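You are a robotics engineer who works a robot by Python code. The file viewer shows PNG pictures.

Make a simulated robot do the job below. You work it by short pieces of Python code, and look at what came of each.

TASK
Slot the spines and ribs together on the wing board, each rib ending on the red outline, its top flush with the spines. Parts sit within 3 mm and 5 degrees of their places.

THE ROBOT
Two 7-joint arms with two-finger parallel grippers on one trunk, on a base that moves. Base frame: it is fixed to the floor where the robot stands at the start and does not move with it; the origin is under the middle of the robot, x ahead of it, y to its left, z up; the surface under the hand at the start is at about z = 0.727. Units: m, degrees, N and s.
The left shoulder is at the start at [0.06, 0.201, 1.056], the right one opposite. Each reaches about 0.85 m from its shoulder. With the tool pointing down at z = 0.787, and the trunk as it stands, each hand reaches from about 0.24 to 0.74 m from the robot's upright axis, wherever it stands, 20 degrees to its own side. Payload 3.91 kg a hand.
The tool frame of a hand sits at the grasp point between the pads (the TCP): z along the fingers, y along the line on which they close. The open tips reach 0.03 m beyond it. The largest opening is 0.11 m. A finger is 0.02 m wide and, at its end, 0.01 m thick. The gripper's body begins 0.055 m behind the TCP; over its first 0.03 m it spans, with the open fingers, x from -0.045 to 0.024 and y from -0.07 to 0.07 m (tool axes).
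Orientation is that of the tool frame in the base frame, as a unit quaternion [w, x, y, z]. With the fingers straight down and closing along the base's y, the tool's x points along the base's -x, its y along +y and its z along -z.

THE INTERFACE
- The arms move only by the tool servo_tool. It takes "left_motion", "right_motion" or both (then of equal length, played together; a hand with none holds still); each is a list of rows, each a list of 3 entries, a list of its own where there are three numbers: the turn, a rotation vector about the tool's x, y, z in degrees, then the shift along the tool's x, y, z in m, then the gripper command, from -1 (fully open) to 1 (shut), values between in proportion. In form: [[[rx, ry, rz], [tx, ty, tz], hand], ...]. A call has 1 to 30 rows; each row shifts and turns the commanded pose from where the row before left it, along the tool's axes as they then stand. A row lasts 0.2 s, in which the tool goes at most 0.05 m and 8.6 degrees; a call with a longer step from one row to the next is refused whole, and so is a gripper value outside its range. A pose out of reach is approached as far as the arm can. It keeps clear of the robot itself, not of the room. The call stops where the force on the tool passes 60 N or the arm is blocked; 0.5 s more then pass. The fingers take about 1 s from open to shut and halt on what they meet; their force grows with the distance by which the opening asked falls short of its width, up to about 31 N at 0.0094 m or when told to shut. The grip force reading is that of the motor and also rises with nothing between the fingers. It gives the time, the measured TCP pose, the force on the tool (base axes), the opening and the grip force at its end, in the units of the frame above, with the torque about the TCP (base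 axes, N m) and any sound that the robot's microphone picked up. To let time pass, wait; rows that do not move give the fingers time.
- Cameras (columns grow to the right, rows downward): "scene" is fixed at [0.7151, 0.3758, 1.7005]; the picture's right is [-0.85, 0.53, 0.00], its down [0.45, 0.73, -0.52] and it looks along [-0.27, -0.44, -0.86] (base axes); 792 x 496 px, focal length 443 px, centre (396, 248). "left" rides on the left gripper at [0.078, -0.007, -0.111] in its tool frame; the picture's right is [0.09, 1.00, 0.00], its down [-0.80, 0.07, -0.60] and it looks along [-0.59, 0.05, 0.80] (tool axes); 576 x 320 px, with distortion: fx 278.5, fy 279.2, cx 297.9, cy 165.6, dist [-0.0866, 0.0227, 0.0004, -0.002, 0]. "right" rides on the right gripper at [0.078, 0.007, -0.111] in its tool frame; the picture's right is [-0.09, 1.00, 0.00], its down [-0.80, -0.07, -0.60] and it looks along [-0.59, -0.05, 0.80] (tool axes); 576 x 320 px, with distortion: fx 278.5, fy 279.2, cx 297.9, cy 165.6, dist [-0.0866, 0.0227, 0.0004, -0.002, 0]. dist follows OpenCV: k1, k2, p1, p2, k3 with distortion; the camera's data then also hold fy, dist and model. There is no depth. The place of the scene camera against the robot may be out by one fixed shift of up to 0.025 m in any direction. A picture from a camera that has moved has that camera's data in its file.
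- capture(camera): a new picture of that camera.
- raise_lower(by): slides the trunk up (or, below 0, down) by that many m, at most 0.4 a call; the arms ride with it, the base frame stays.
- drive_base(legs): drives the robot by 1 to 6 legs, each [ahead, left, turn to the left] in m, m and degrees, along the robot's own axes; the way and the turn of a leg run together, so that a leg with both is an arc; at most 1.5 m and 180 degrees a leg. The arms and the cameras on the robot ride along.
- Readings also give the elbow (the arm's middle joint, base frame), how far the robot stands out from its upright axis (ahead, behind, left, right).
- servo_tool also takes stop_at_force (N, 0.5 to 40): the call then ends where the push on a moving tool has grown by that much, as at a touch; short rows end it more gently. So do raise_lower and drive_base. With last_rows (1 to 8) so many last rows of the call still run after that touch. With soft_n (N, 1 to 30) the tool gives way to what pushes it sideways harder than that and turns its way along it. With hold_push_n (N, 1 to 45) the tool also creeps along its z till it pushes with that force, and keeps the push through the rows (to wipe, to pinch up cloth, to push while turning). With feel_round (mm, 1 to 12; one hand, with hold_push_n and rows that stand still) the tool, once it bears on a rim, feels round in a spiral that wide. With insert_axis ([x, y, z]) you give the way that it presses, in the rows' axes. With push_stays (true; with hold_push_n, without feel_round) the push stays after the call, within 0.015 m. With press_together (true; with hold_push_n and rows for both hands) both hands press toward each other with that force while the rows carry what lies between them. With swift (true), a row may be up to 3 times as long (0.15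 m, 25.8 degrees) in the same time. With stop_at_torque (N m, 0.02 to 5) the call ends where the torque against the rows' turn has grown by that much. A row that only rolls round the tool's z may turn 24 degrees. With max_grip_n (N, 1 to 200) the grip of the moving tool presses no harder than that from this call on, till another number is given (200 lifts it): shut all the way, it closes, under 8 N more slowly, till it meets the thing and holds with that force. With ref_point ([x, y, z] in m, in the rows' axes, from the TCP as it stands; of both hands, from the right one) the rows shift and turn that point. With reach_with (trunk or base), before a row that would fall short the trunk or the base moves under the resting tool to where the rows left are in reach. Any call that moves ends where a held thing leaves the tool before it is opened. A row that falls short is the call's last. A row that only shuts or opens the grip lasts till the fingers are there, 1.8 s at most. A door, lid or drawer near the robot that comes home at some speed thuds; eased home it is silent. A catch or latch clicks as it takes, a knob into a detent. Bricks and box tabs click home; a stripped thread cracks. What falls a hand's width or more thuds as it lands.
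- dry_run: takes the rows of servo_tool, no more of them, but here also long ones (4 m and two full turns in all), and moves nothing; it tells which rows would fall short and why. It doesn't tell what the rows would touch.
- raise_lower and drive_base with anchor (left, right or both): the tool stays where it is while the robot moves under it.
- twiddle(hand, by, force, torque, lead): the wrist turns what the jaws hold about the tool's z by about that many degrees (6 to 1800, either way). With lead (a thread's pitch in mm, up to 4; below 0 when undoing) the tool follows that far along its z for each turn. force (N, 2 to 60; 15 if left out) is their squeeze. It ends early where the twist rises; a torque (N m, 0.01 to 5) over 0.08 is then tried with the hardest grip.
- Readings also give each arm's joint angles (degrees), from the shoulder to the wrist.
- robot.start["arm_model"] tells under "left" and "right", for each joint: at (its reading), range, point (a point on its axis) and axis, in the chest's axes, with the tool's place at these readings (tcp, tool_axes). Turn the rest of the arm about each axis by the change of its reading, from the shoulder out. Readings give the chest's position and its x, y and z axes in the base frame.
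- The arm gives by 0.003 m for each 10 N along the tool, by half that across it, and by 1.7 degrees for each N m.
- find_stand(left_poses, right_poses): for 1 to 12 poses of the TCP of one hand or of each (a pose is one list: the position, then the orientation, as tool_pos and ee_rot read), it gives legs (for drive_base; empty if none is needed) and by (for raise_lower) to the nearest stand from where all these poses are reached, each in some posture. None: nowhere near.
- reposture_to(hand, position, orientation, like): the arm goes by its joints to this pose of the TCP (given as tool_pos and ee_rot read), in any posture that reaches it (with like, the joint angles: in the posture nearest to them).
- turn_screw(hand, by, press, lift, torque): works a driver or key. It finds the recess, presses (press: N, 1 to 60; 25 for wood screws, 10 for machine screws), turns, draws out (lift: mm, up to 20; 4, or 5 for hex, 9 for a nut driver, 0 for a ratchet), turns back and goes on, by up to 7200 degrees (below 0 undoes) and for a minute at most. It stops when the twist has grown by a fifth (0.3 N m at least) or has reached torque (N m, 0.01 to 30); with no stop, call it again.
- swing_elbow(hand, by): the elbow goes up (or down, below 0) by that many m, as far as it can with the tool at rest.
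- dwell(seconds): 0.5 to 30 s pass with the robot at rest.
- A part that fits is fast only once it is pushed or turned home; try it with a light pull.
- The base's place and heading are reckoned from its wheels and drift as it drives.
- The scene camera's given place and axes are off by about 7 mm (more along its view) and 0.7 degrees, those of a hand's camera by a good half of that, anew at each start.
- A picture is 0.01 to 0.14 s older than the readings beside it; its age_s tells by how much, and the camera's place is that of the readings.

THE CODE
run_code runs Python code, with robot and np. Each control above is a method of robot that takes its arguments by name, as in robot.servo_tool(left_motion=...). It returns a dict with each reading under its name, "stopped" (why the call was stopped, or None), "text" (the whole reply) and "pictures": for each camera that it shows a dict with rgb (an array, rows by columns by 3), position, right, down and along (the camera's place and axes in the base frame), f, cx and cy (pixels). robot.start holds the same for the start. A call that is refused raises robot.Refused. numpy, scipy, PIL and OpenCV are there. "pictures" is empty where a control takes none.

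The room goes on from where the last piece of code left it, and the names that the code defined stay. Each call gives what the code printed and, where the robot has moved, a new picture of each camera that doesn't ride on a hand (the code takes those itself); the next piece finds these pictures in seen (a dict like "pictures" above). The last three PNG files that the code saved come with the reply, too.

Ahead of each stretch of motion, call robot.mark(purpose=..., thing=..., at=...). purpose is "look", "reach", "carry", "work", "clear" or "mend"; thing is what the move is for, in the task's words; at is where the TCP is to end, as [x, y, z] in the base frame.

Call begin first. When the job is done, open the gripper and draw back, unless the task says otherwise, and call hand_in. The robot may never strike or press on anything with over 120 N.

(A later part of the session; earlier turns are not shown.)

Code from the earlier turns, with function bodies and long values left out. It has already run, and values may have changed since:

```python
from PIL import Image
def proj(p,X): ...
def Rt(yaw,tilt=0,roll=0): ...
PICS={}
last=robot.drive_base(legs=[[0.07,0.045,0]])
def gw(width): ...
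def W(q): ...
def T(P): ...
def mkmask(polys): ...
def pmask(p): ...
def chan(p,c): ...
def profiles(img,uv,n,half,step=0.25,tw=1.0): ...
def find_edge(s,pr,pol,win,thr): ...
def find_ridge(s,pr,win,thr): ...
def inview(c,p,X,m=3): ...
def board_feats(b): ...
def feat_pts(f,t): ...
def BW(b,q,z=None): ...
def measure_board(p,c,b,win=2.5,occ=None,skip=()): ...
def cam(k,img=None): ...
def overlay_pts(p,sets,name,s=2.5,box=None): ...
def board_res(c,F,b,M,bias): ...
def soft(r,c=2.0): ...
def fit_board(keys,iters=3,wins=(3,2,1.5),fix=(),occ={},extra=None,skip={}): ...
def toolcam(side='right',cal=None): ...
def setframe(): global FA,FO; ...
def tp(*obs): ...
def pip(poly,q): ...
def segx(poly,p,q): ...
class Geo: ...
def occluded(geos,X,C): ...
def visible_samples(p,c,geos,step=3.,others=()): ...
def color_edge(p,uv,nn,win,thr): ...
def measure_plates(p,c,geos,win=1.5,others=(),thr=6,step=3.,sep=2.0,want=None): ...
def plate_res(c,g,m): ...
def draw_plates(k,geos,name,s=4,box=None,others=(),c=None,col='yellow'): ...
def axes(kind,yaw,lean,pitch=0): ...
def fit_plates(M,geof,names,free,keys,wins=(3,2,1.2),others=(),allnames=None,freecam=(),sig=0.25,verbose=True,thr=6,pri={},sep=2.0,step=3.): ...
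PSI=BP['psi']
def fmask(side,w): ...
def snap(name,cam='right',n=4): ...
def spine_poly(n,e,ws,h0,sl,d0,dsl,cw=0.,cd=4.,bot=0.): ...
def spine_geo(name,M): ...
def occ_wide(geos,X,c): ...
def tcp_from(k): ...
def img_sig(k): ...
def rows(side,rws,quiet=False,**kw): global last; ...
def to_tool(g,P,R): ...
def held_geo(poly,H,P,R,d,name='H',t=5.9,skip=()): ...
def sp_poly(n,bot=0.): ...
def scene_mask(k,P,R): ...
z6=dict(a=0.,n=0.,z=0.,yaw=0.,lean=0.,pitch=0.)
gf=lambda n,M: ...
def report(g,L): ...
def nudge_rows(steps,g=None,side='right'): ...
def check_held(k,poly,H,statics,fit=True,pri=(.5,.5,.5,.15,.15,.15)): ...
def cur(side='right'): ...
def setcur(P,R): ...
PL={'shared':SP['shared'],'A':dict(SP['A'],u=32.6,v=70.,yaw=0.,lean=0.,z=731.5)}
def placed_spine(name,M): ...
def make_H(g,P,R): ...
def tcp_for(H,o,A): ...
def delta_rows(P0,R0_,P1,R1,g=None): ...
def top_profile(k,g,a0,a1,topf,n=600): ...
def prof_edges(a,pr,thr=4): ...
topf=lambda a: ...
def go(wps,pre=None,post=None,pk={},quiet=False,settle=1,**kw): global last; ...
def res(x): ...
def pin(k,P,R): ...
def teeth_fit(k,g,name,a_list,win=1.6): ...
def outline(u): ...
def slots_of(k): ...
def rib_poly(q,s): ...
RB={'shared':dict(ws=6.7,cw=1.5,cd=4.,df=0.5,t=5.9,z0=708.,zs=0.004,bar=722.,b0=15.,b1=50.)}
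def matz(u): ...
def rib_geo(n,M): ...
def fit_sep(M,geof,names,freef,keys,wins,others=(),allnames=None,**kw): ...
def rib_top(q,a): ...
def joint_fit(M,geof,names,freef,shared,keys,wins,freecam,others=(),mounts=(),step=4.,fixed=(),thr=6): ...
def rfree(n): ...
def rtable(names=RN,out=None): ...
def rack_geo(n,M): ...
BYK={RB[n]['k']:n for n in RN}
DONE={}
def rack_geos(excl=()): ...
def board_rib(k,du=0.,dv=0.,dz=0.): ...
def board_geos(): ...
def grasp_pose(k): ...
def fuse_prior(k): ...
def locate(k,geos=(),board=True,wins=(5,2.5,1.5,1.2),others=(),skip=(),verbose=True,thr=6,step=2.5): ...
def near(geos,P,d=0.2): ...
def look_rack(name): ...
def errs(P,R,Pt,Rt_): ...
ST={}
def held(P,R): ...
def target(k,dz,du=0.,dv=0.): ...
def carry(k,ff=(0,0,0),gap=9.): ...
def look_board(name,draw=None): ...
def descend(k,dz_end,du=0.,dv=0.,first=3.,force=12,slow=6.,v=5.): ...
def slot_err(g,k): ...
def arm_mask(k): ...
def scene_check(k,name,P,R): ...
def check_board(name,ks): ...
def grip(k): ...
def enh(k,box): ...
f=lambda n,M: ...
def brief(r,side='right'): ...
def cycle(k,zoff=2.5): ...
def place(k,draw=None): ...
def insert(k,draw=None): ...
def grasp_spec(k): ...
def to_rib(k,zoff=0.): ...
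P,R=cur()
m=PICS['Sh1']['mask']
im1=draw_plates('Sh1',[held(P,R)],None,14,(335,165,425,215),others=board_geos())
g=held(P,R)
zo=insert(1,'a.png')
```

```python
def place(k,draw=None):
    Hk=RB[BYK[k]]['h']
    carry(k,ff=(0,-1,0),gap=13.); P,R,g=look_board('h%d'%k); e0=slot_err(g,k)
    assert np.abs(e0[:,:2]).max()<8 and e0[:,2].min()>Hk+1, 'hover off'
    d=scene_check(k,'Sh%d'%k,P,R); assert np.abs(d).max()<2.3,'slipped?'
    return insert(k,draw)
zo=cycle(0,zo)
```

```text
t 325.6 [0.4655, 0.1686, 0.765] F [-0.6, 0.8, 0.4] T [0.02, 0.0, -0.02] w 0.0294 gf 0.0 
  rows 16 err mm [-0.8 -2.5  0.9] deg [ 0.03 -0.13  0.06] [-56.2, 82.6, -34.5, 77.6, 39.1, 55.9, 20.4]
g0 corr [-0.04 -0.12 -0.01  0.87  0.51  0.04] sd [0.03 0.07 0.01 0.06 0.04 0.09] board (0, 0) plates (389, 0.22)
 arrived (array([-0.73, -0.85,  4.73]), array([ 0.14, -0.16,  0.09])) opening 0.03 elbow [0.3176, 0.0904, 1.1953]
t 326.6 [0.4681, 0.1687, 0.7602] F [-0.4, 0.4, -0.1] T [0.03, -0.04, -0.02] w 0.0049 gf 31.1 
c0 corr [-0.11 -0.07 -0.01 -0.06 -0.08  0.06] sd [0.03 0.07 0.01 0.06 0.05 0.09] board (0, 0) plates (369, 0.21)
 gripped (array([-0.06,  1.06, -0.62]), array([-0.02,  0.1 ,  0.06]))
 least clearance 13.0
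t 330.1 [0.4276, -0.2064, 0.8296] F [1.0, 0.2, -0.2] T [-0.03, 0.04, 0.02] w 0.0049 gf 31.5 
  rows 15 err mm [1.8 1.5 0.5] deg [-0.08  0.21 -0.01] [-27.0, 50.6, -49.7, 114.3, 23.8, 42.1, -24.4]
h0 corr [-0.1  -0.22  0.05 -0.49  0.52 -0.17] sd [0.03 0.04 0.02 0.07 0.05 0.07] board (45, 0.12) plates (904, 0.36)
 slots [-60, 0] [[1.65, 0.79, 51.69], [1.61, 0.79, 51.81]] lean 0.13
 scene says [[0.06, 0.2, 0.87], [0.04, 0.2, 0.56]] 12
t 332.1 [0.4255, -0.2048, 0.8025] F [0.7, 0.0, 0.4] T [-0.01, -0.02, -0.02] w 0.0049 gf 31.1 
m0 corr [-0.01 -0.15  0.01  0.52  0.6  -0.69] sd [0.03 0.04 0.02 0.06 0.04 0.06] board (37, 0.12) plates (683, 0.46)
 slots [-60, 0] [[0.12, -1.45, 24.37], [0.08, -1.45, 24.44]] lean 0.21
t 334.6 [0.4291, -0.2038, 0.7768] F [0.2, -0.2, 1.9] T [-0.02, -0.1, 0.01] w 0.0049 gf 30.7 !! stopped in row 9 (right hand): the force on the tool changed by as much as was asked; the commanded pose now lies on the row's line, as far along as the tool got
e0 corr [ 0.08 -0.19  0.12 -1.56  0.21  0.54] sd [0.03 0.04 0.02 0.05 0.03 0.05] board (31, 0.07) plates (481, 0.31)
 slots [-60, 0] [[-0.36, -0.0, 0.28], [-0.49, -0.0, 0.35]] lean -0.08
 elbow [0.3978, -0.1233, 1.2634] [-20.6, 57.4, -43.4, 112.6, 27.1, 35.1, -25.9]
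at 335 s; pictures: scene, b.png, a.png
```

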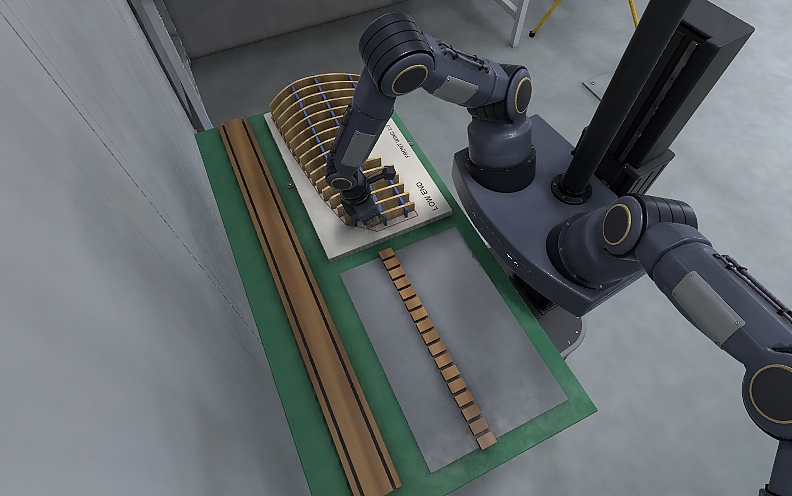

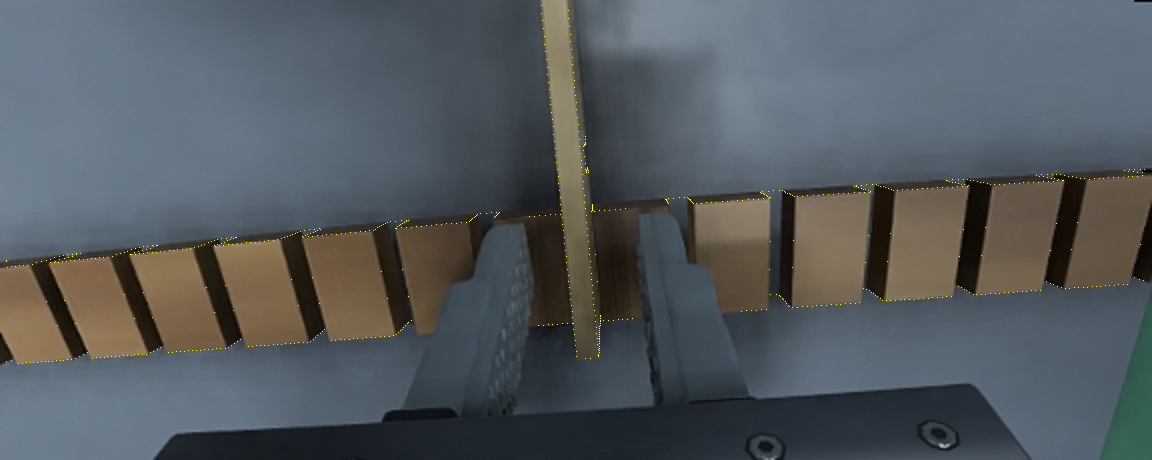

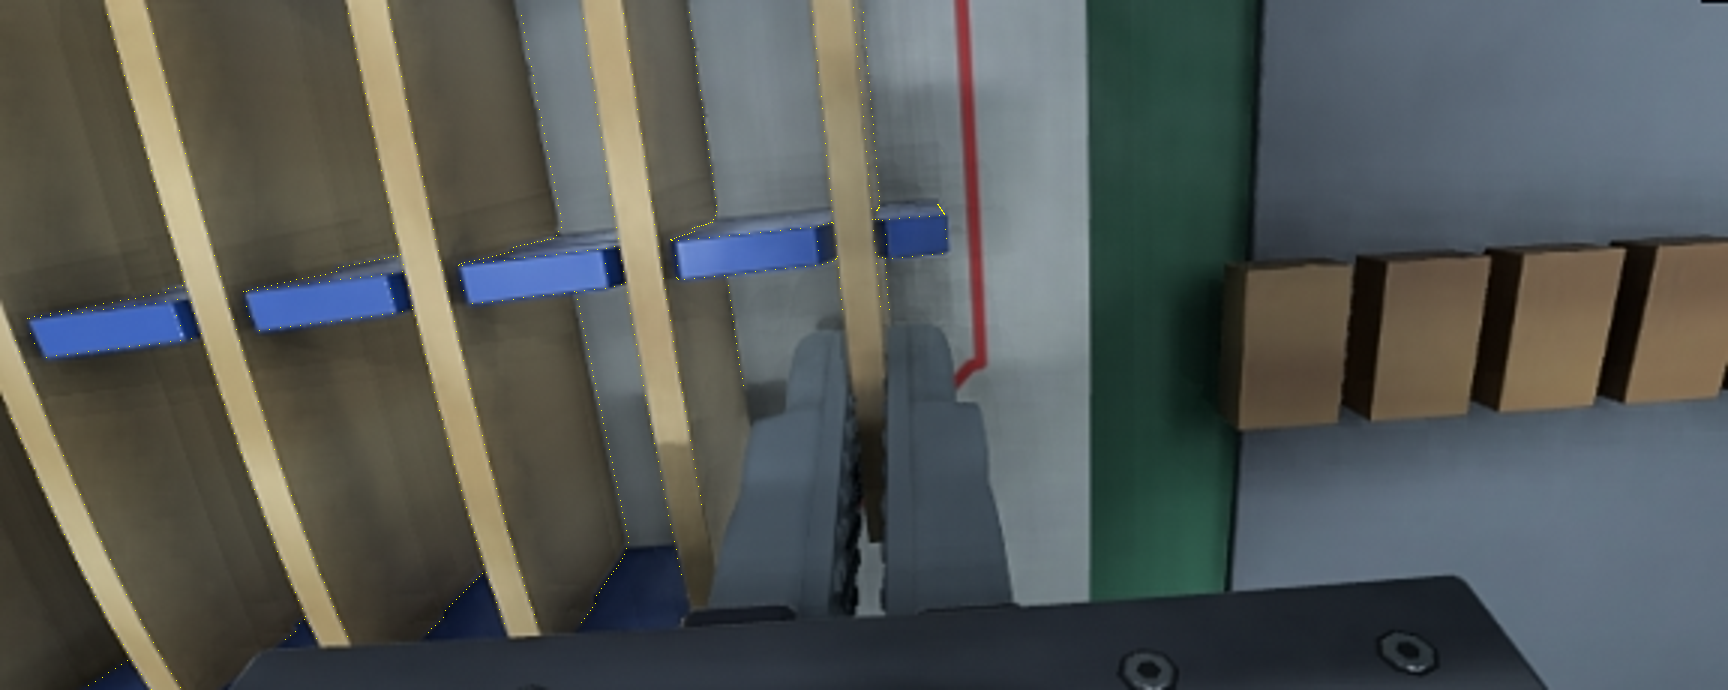

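```python
DONE[0]=True
P,R=cur()
print(P, T(P))
end=W([-0.15,0.03,1.0])
print(end)
robot.mark(purpose='clear',thing='last rib',at=[float(x) for x in end])
r=go([(P+np.array([0,0,0.06]),R,gw(0.016)),(end,Rt(PSI),-1)],pre=gw(0.016),pk=dict(blend=0.03))
try:
    print(r['text'])
except Exception as e:
    print(e, last.get('text') if isinstance(last,dict) else last)
```

```text
[ 0.4273 -0.2039  0.777 ] [0.015 0.033 0.777]
[ 0.4424 -0.0396  1.    ]
t 337.6 [0.4439, -0.0395, 0.9993] F [0.3, 0.0, -0.2] T [-0.01, 0.01, -0.02] w 0.1097 gf 0.1 
  rows 11 err mm [-0.2  1.5 -0.7] deg [-0.23 -0.01 -0.26] [-75.3, 37.6, -64.7, 112.5, 17.2, 56.3, 10.6]
time: 337.6
left_tool_pos: [0.4678, 0.5691, 0.9493]
left_ee_rot: [0.28, 0.675, 0.605, -0.317]
left_contact_force: [-0.4, -0.3, 0.0]
left_wrist_torque: [-0.01, 0.03, 0.02]
left_gripper_width: 0.1101
left_grip_force: 0.0
left_joint angles: [54.5, 48.9, 7.9, 48.0, 10.1, 109.0, -142.1]
left_elbow: [0.2825, 0.52, 1.1968]
right_tool_pos: [0.4439, -0.0395, 0.9993]
right_ee_rot: [-0.002, 0.057, 0.998, 0.0]
right_contact_force: [0.3, 0.0, -0.2]
right_wrist_torque: [-0.01, 0.01, -0.02]
right_gripper_width: 0.1097
right_grip_force: 0.1
right_joint angles: [-75.3, 37.6, -64.7, 112.5, 17.2, 56.3, 10.6]
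right_elbow: [0.1813, -0.0639, 1.3775]
right joints allow a turn about the tool's z of: [210.0, -220.0]
trunk travel left (down, up): [-0.503, 0.087]
robot x, y, heading: [0.0769, 0.0466, 0.0]
stands out: [0.473, 0.287, 0.743, 0.287]
chest position: [0.073, 0.0469, 1.0576]
chest axes: [[1.0, 0.0013, -0.0016], [-0.0013, 1.0, -0.0016], [0.0016, 0.0016, 1.0]]
at 338 s; pictures: scene
```

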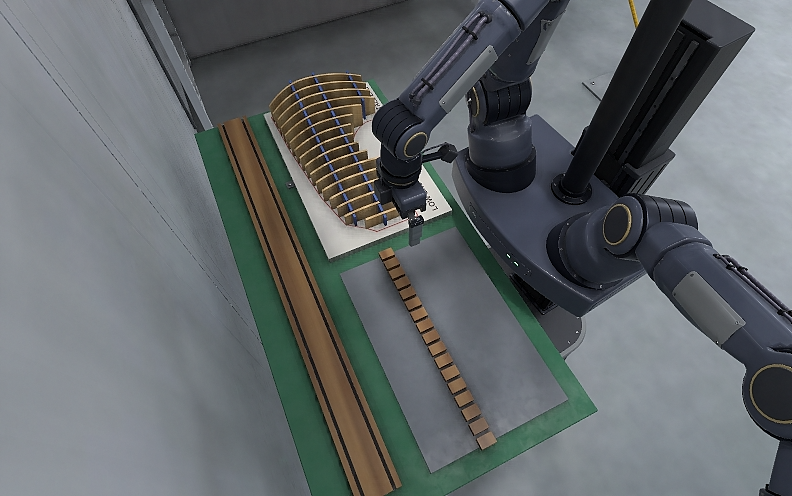

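```python
try:
    check_board('Sfin',list(range(16)))
except Exception as e:
    print('err',e)
try:
    draw_plates('Sfin',board_geos(),'a.png',7,(255,55,440,245))
except Exception as e:
    print('err',e)
from PIL import Image
s=robot.capture(camera='scene')['pictures']['scene']['rgb']
Image.fromarray(s[55:265,255:465]).resize((210*6,210*6),Image.LANCZOS).save('b.png')
rr=robot.capture(camera='right')['pictures']['right']['rgb']
ll=robot.capture(camera='left')['pictures']['left']['rgb']
Image.fromarray(np.vstack([rr,ll])).resize((576*2,640*2),Image.LANCZOS).save('c.png')
```

```text
{'Sfin': (265, 0.29)}
 0: du=-0.032(0.38) dv=0.090(1.38) dz=-0.531(0.72) 
 1: du=-0.007(0.38) dv=-0.000(2.00) dz=-0.125(0.76) 
 2: du=0.032(0.39) dv=0.000(2.00) dz=0.570(0.91) 
 3: du=0.002(0.39) dv=-0.000(2.00) dz=0.043(0.97) 
 4: du=0.069(0.39) dv=1.252(1.04) dz=1.157(0.91) 
 5: du=0.014(0.39) dv=0.872(0.63) dz=0.165(0.99) 
 6: du=0.034(0.39) dv=1.915(0.43) dz=0.477(1.11) 
 7: du=0.010(0.39) dv=1.031(0.31) dz=0.085(1.32) 
 8: du=-0.013(0.39) dv=0.133(0.26) dz=-0.024(1.31) 
 9: du=-0.039(0.39) dv=0.413(0.21) dz=0.712(1.36) 
 10: du=-0.002(0.39) dv=1.097(0.24) dz=0.849(1.35) 
 11: du=0.040(0.40) dv=3.110(0.34) dz=0.689(1.30) 
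 12: du=0.000(0.40) dv=0.000(2.00) dz=0.000(2.00) 
 13: du=-0.013(0.40) dv=0.178(1.89) dz=-0.441(1.13) 
 14: du=0.007(0.40) dv=0.444(0.74) dz=-0.000(2.00) 
 15: du=0.123(0.40) dv=-0.762(0.35) dz=0.000(2.00)
at 338 s; pictures: a.png, b.png, c.png
```

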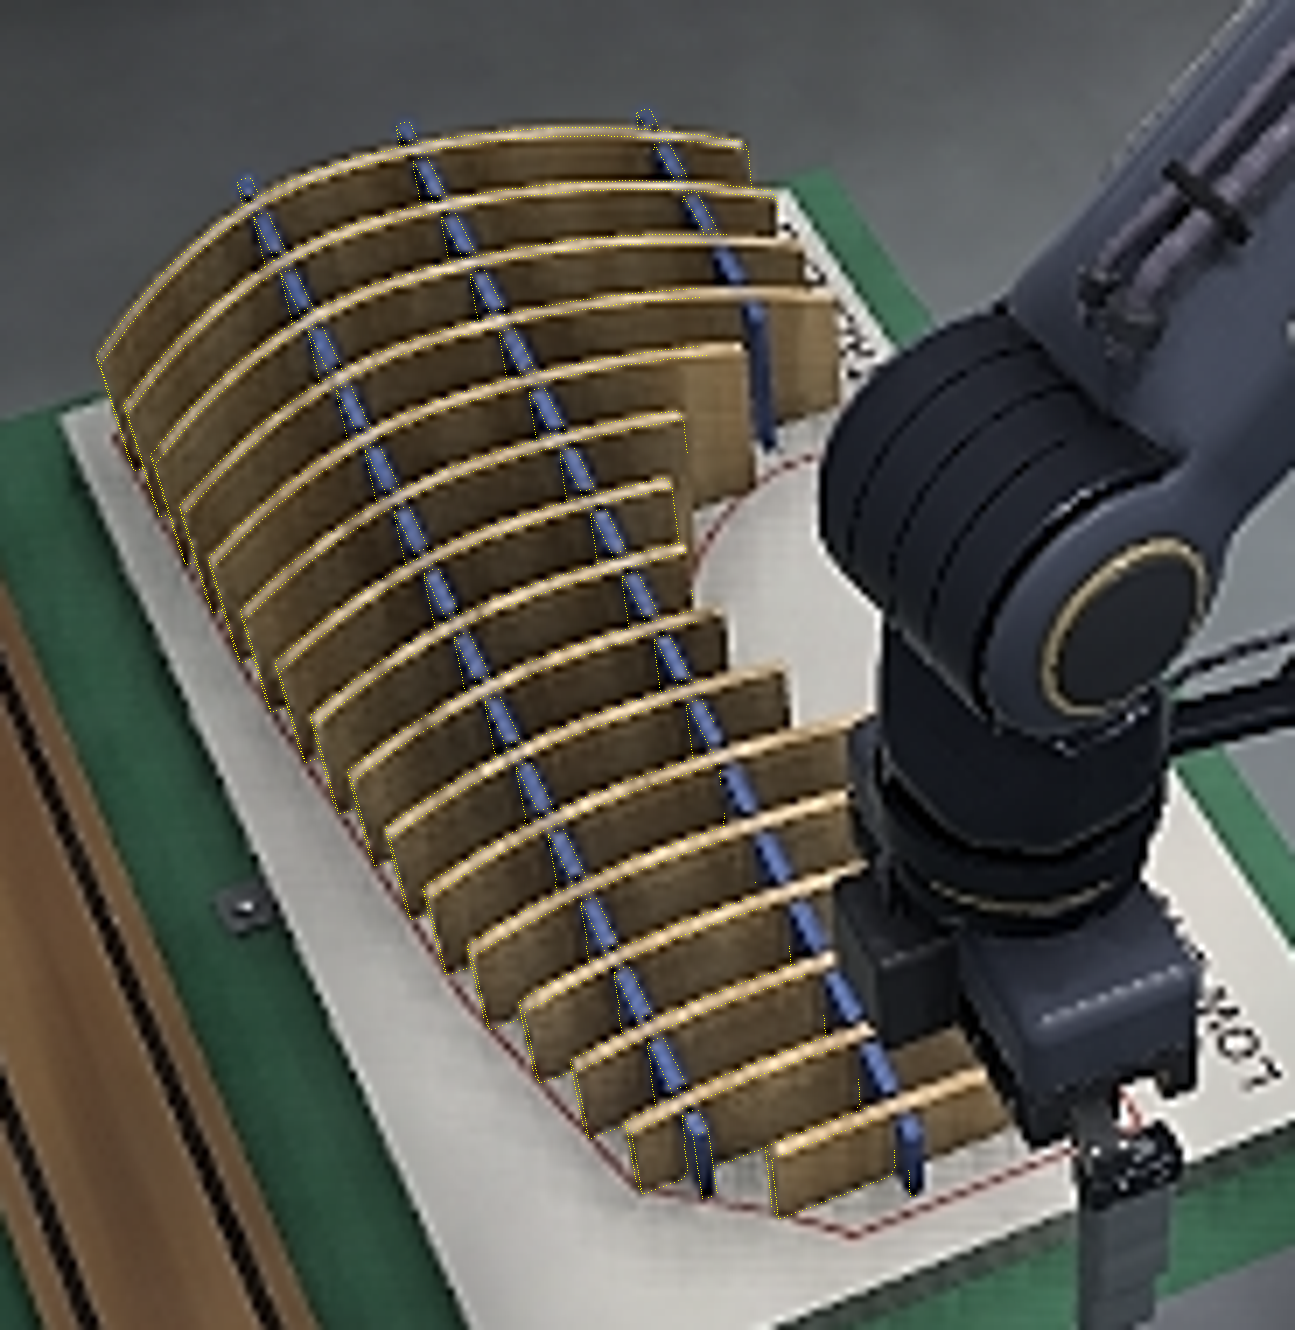

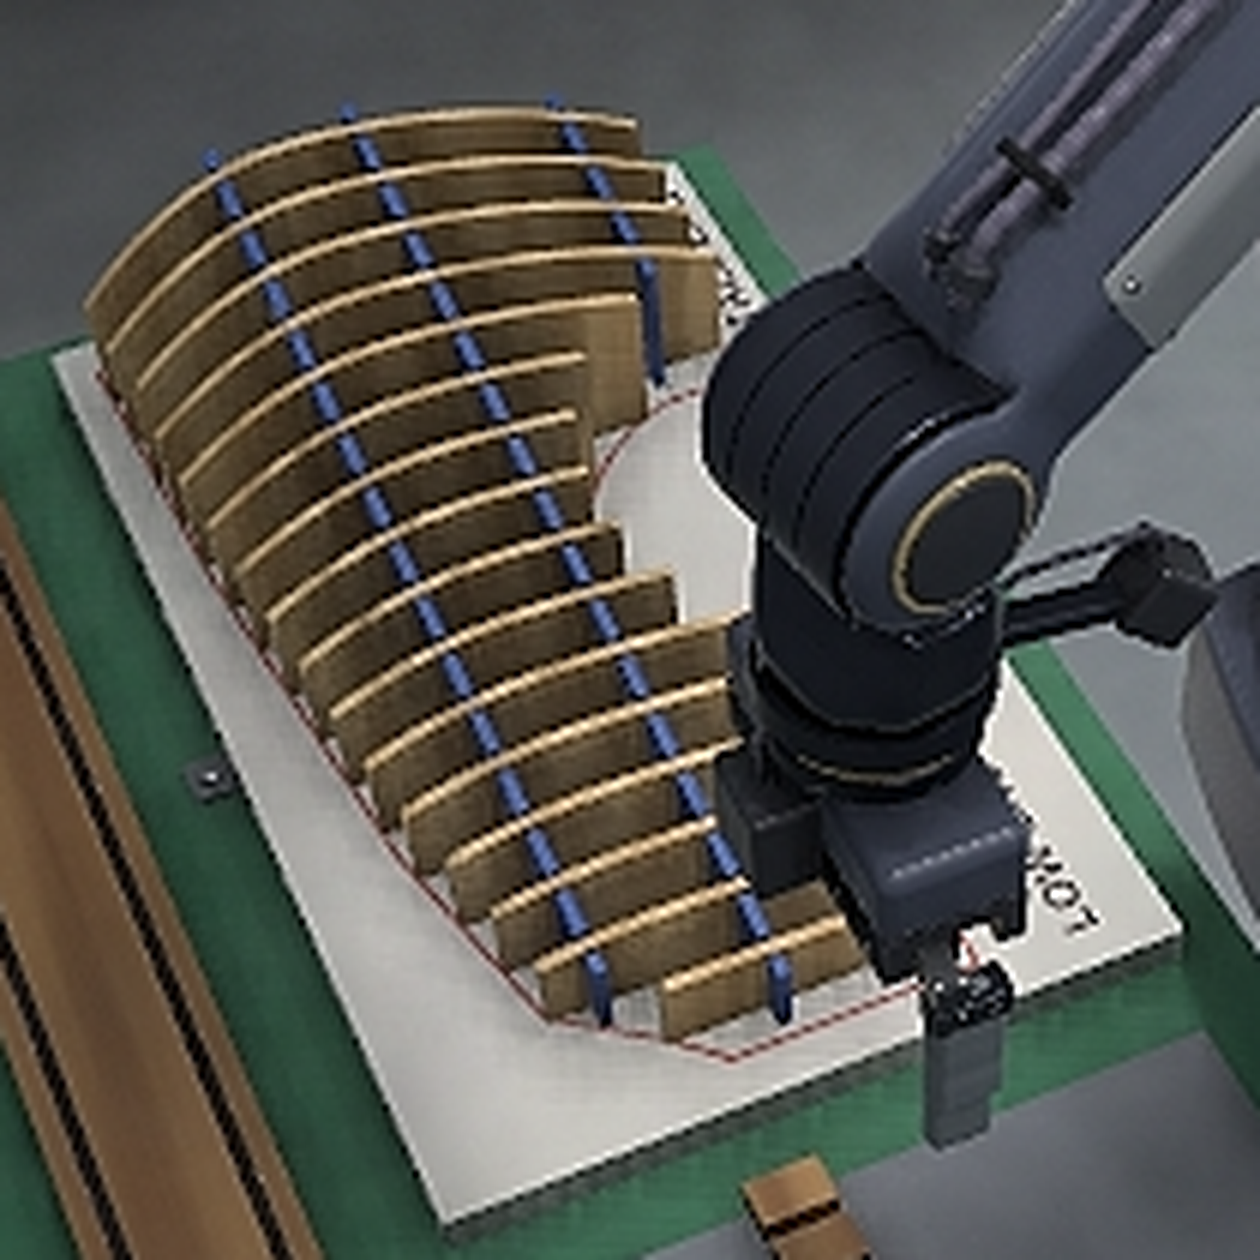

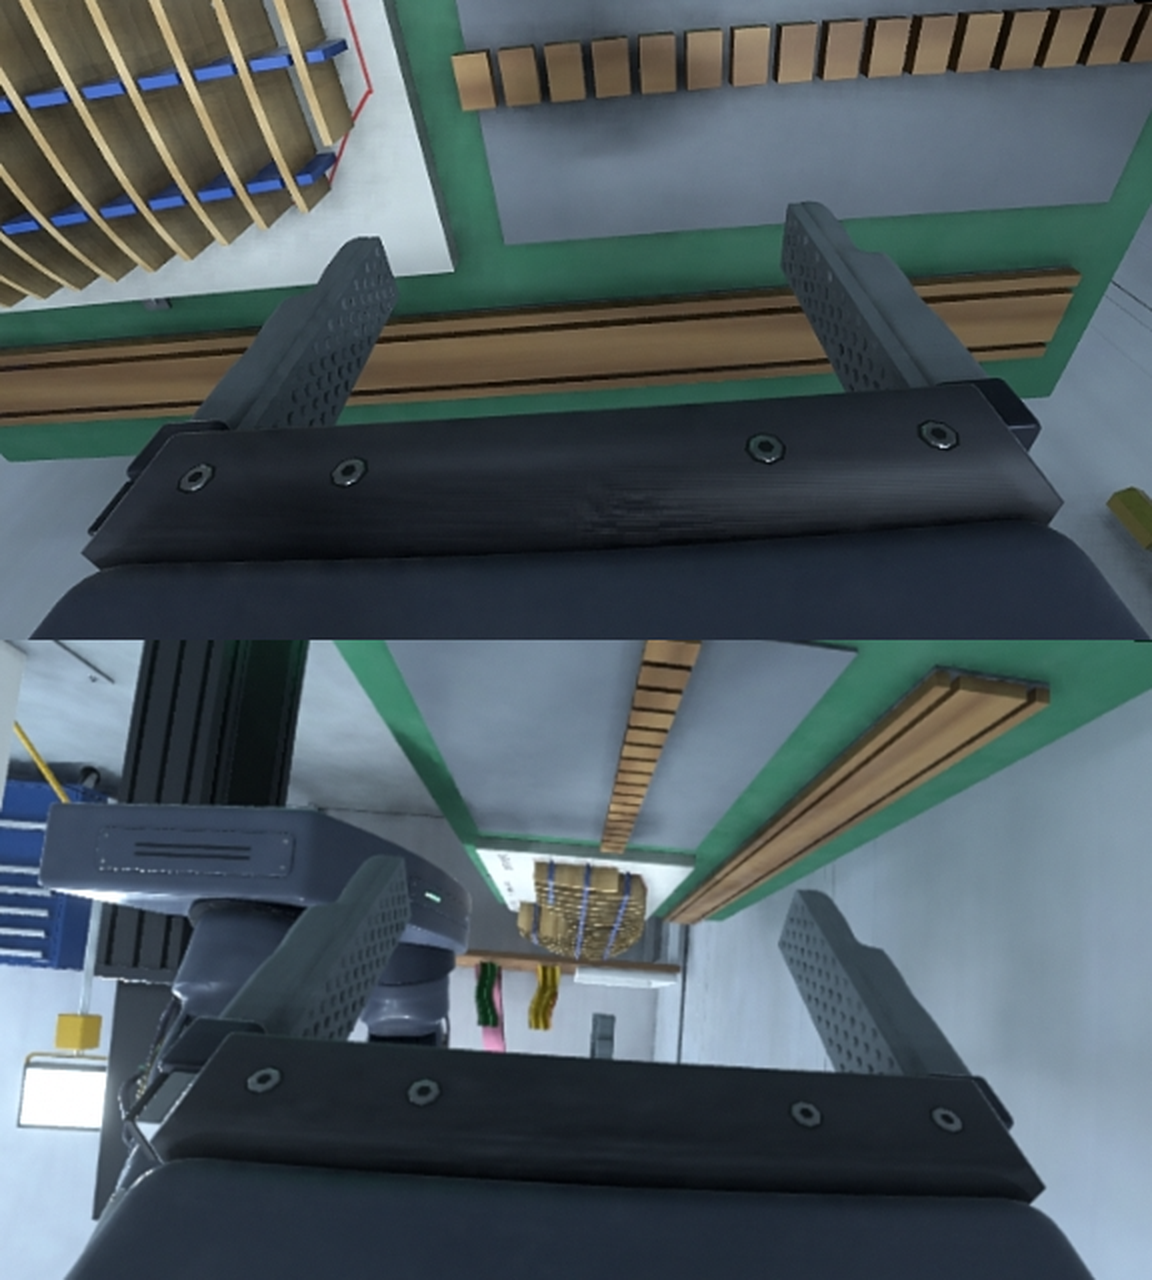

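```python
draw_plates('Sfin',board_geos(),'a.png',22,(335,92,380,140))
snap('Rfin','right',4)
draw_plates('Rfin',board_geos(),'b.png',6,(0,0,230,170))
acc=np.mean([robot.capture(camera='scene')['pictures']['scene']['rgb'].astype(float) for _ in range(8)],0)
Image.fromarray(np.clip(acc[92:140,335:380]*1.4,0,255).astype(np.uint8)).resize((45*22,48*22),Image.BICUBIC).save('c.png')
```

```text
at 338 s; pictures: a.png, b.png, c.png
```

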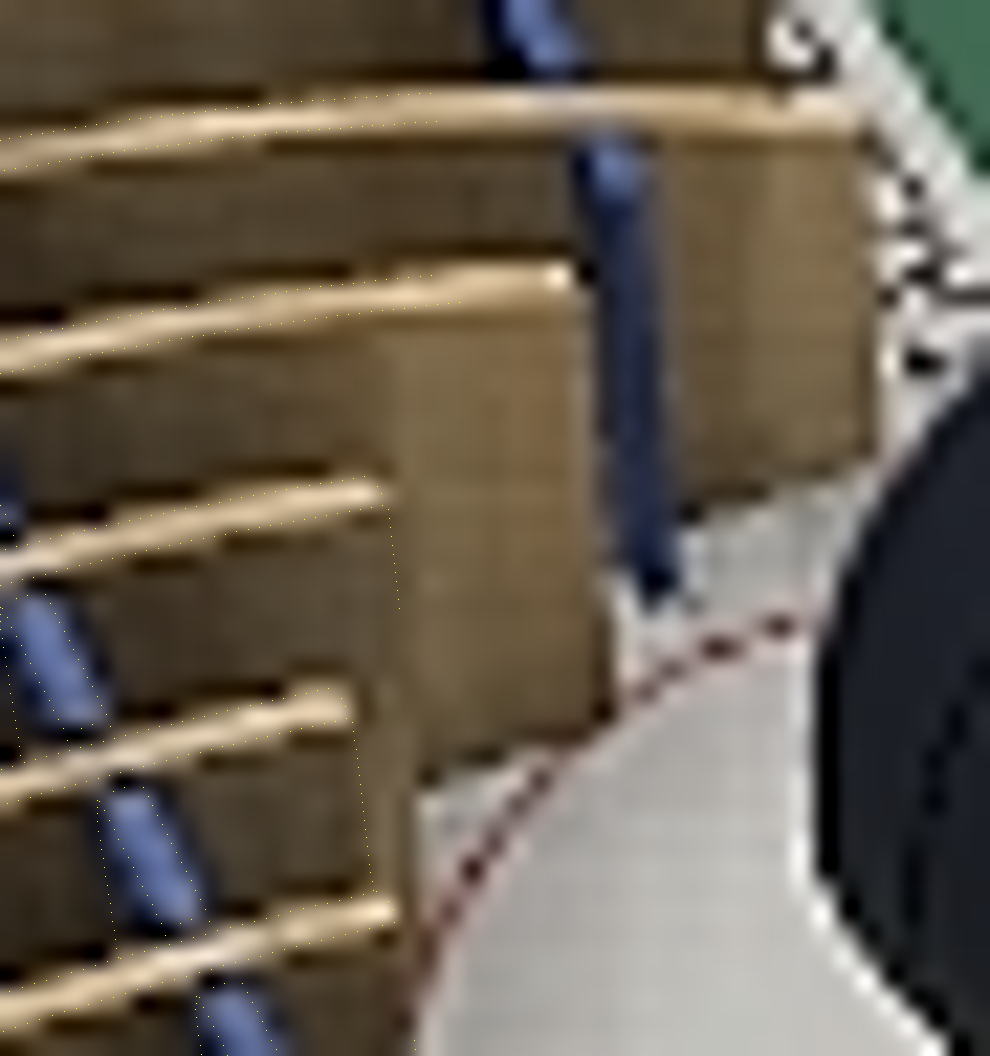

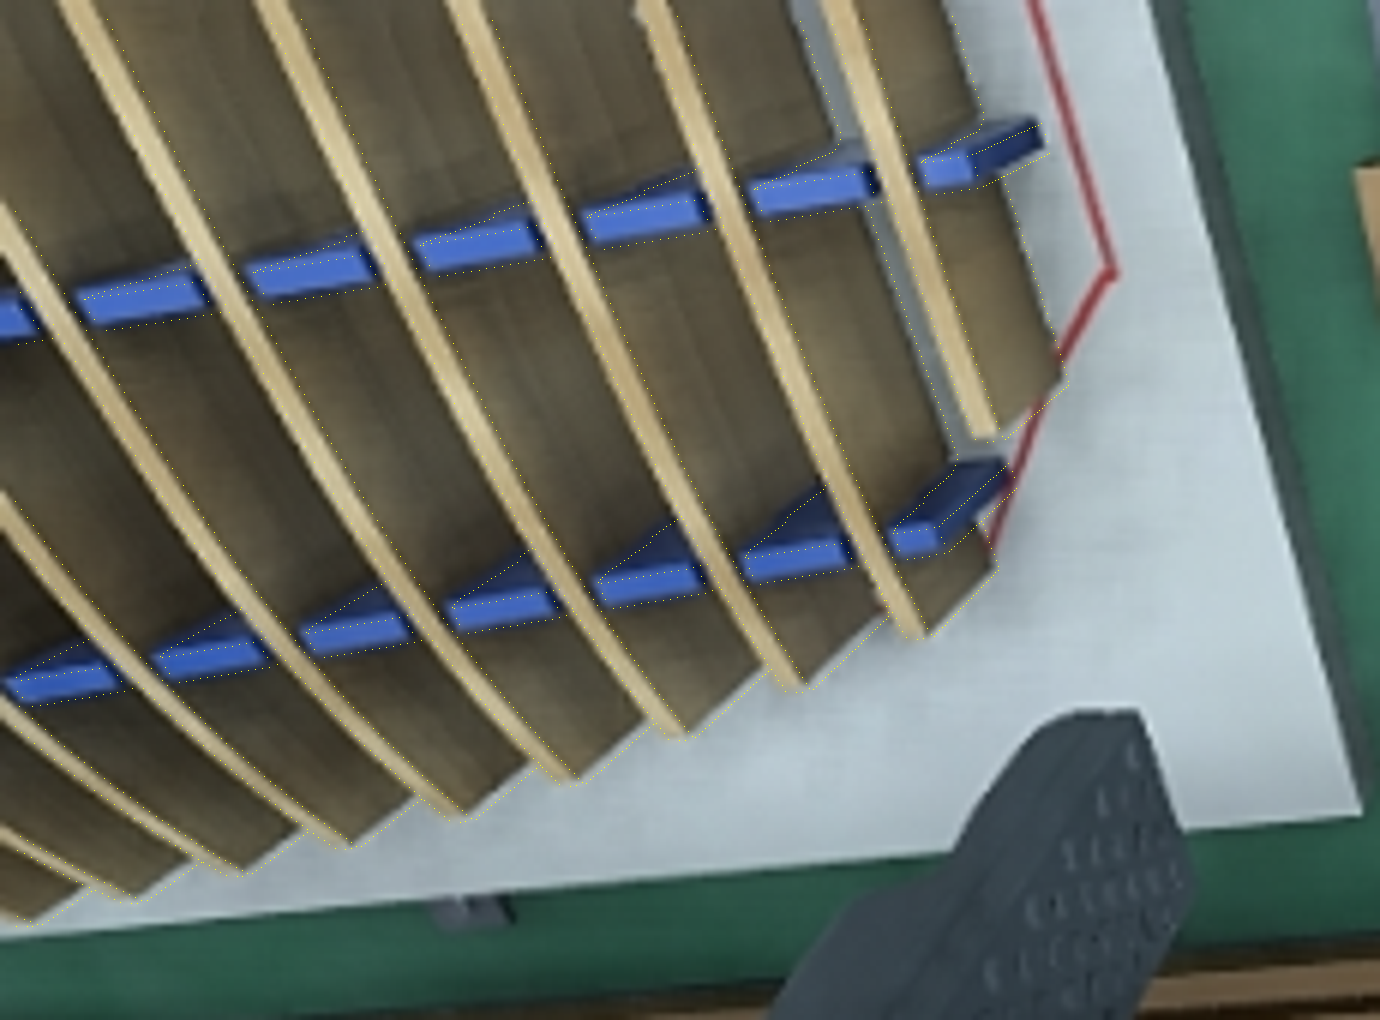

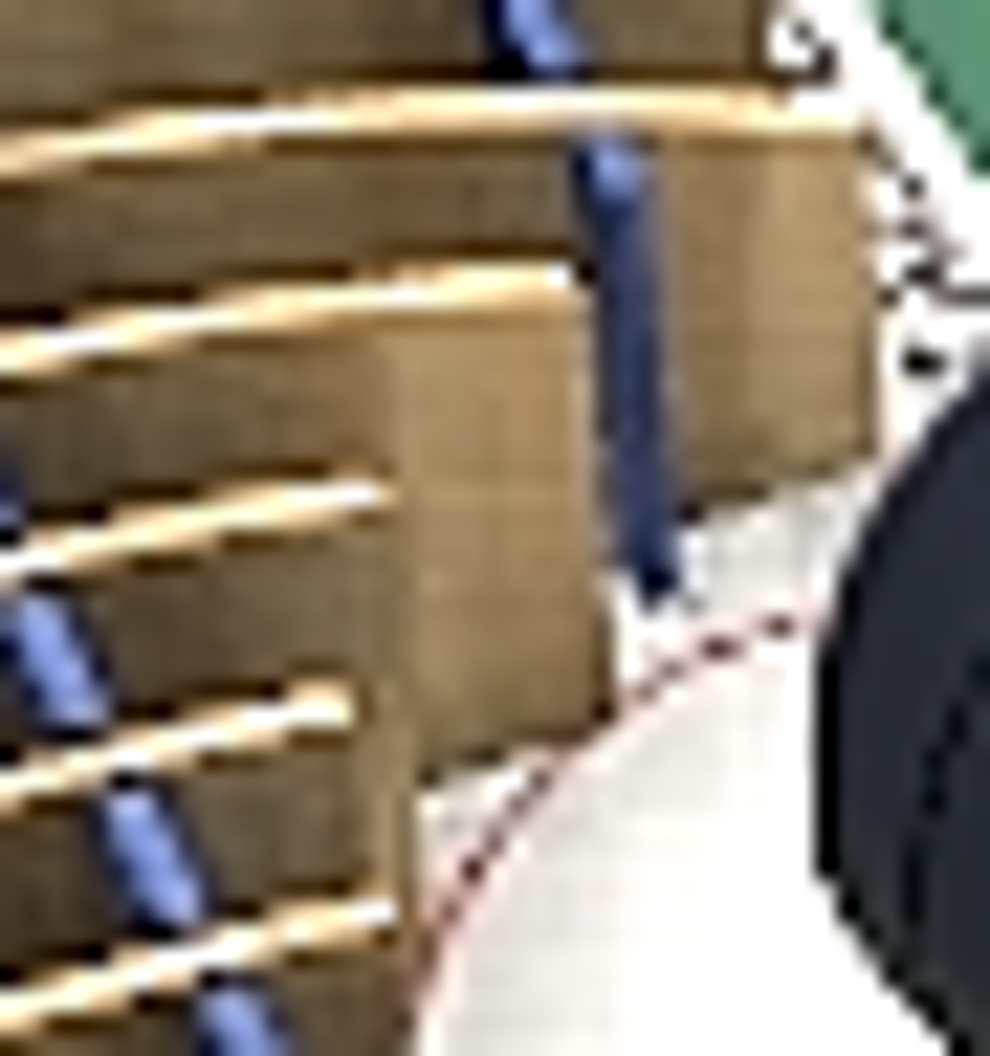

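```python
p=PICS['Sfin']; m=p.get('mask'); print(type(m), None if m is None else (m.shape,m.dtype,m[100,300],m[170,400]))
m2=m.copy()
val=m[100,300]
m2[55:128,255:370]=val
PICS['Sfin']['mask']=m2
ks=list(range(8,16))
M={str(k):dict(du=0.,dv=0.,dz=0.) for k in ks}
def f(n,M):
    g=board_rib(int(n),**M[n]); g.name=n; return g
fit_plates(M,f,[str(k) for k in ks],[(str(k),b,s) for k in ks for b,s in(('du',.4),('dv',2),('dz',2))],['Sfin'],wins=(1.5,1.0),step=1,others=[placed_spine(n,PL) for n in 'ABCD']+[board_rib(k) for k in range(8)],pri={(str(k),b):0 for k in ks for b in('du','dv','dz')})
draw_plates('Sfin',board_geos(),'a.png',22,(335,92,380,140),col='red')
draw_plates('Sfin',board_geos(),'b.png',22,(265,105,310,165),col='red')
```

```text
<class 'numpy.ndarray'> ((496, 792), dtype('bool'), np.False_, np.True_)
{}
 8: du=0.000(0.40) dv=0.000(2.00) dz=0.000(2.00) 
 9: du=0.000(0.40) dv=0.000(2.00) dz=0.000(2.00) 
 10: du=0.000(0.40) dv=0.000(2.00) dz=0.000(2.00) 
 11: du=0.000(0.40) dv=0.000(2.00) dz=0.000(2.00) 
 12: du=0.000(0.40) dv=0.000(2.00) dz=0.000(2.00) 
 13: du=0.000(0.40) dv=0.000(2.00) dz=0.000(2.00) 
 14: du=0.000(0.40) dv=0.000(2.00) dz=0.000(2.00) 
 15: du=0.000(0.40) dv=0.000(2.00) dz=0.000(2.00)
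at 338 s; pictures: a.png, b.png
```

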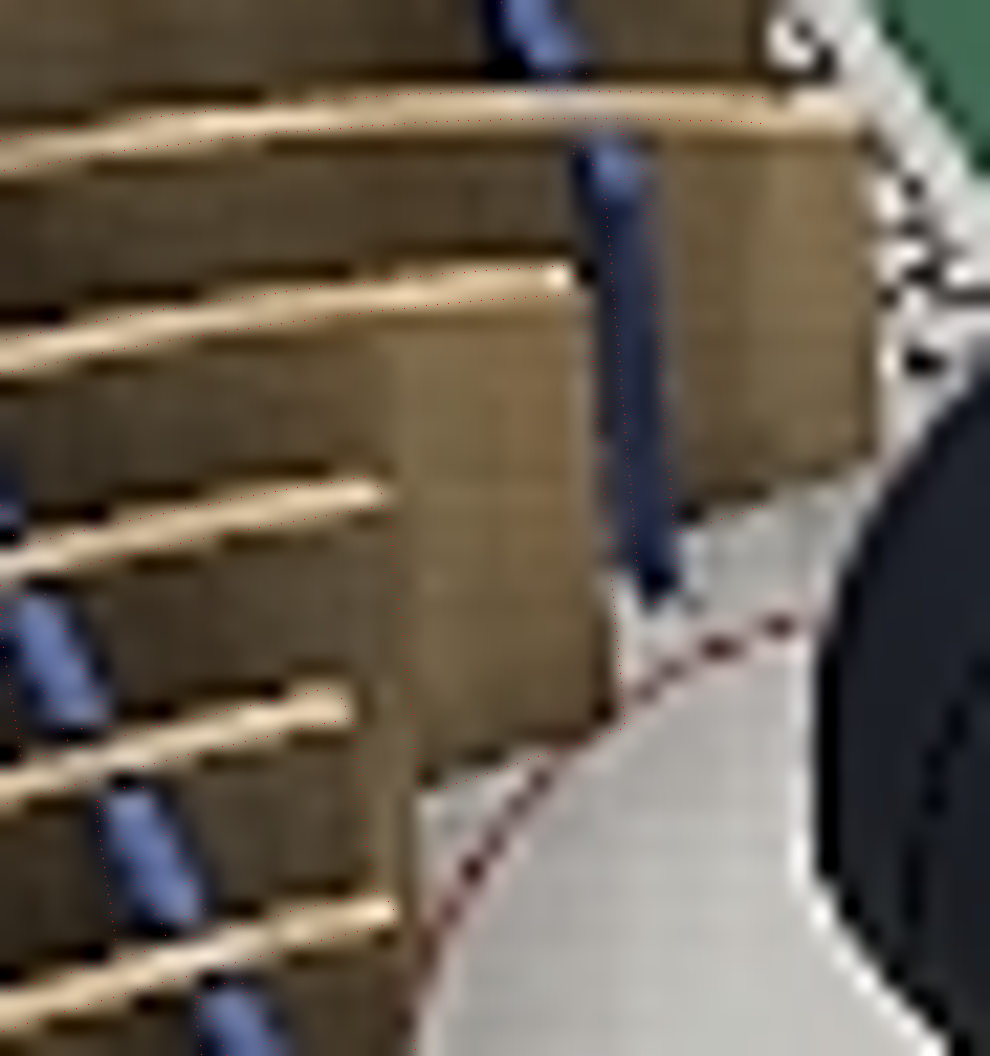

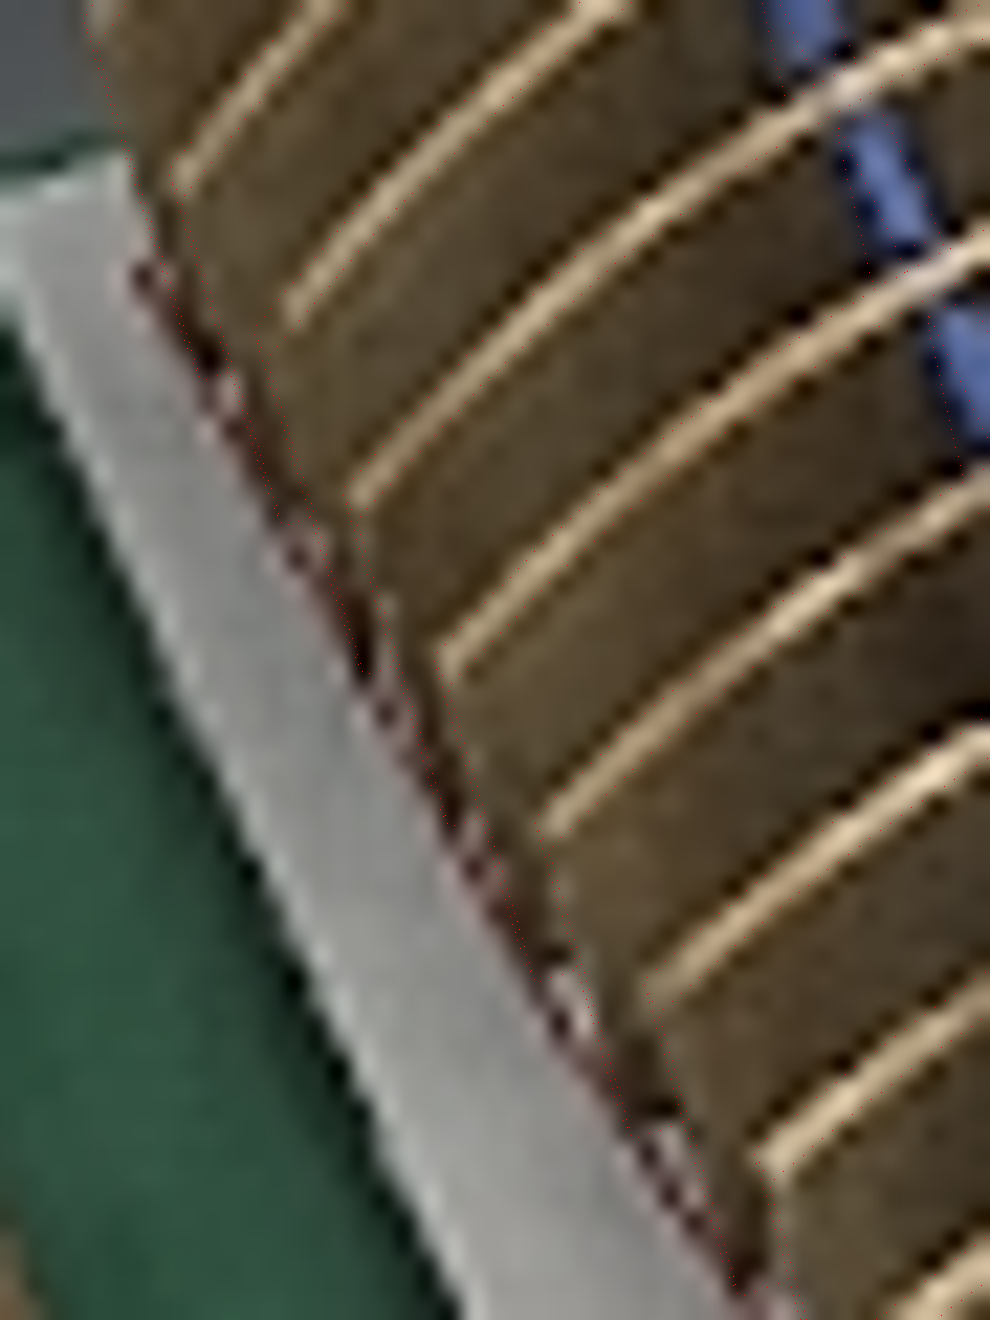

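```python
ks=list(range(16))
M={str(k):dict(du=0.,dv=0.,dz=0.) for k in ks}
fit_plates(M,f,[str(k) for k in ks],[(str(k),b,s) for k in ks for b,s in(('du',.4),('dv',2),('dz',2))],['Sfin'],wins=(1.5,1.0),step=2,others=[placed_spine(n,PL) for n in 'ABCD'],pri={(str(k),b):0 for k in ks for b in('du','dv','dz')})
```

```text
{'Sfin': (302, 0.31)}
 0: du=-0.032(0.38) dv=0.090(1.38) dz=-0.531(0.72) 
 1: du=-0.007(0.38) dv=-0.000(2.00) dz=-0.125(0.76) 
 2: du=0.032(0.39) dv=0.000(2.00) dz=0.570(0.91) 
 3: du=0.002(0.39) dv=-0.000(2.00) dz=0.043(0.97) 
 4: du=0.069(0.39) dv=1.252(1.04) dz=1.157(0.91) 
 5: du=0.014(0.39) dv=0.872(0.63) dz=0.165(0.99) 
 6: du=0.034(0.39) dv=1.915(0.43) dz=0.477(1.11) 
 7: du=0.010(0.39) dv=1.031(0.31) dz=0.085(1.32) 
 8: du=-0.013(0.39) dv=0.133(0.26) dz=-0.024(1.31) 
 9: du=-0.039(0.39) dv=0.413(0.21) dz=0.712(1.36) 
 10: du=-0.168(0.39) dv=0.548(0.24) dz=0.810(1.37) 
 11: du=-0.110(0.39) dv=2.032(0.33) dz=0.484(0.62) 
 12: du=0.006(0.39) dv=-0.000(2.00) dz=0.153(0.78) 
 13: du=0.000(0.40) dv=0.000(2.00) dz=0.000(2.00) 
 14: du=0.011(0.40) dv=0.768(0.53) dz=0.000(2.00) 
 15: du=0.123(0.40) dv=-0.762(0.35) dz=0.000(2.00)
at 338 s; pictures: none, as the robot has not moved
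```

Request:
hand_in()

```text
Handed in.
```

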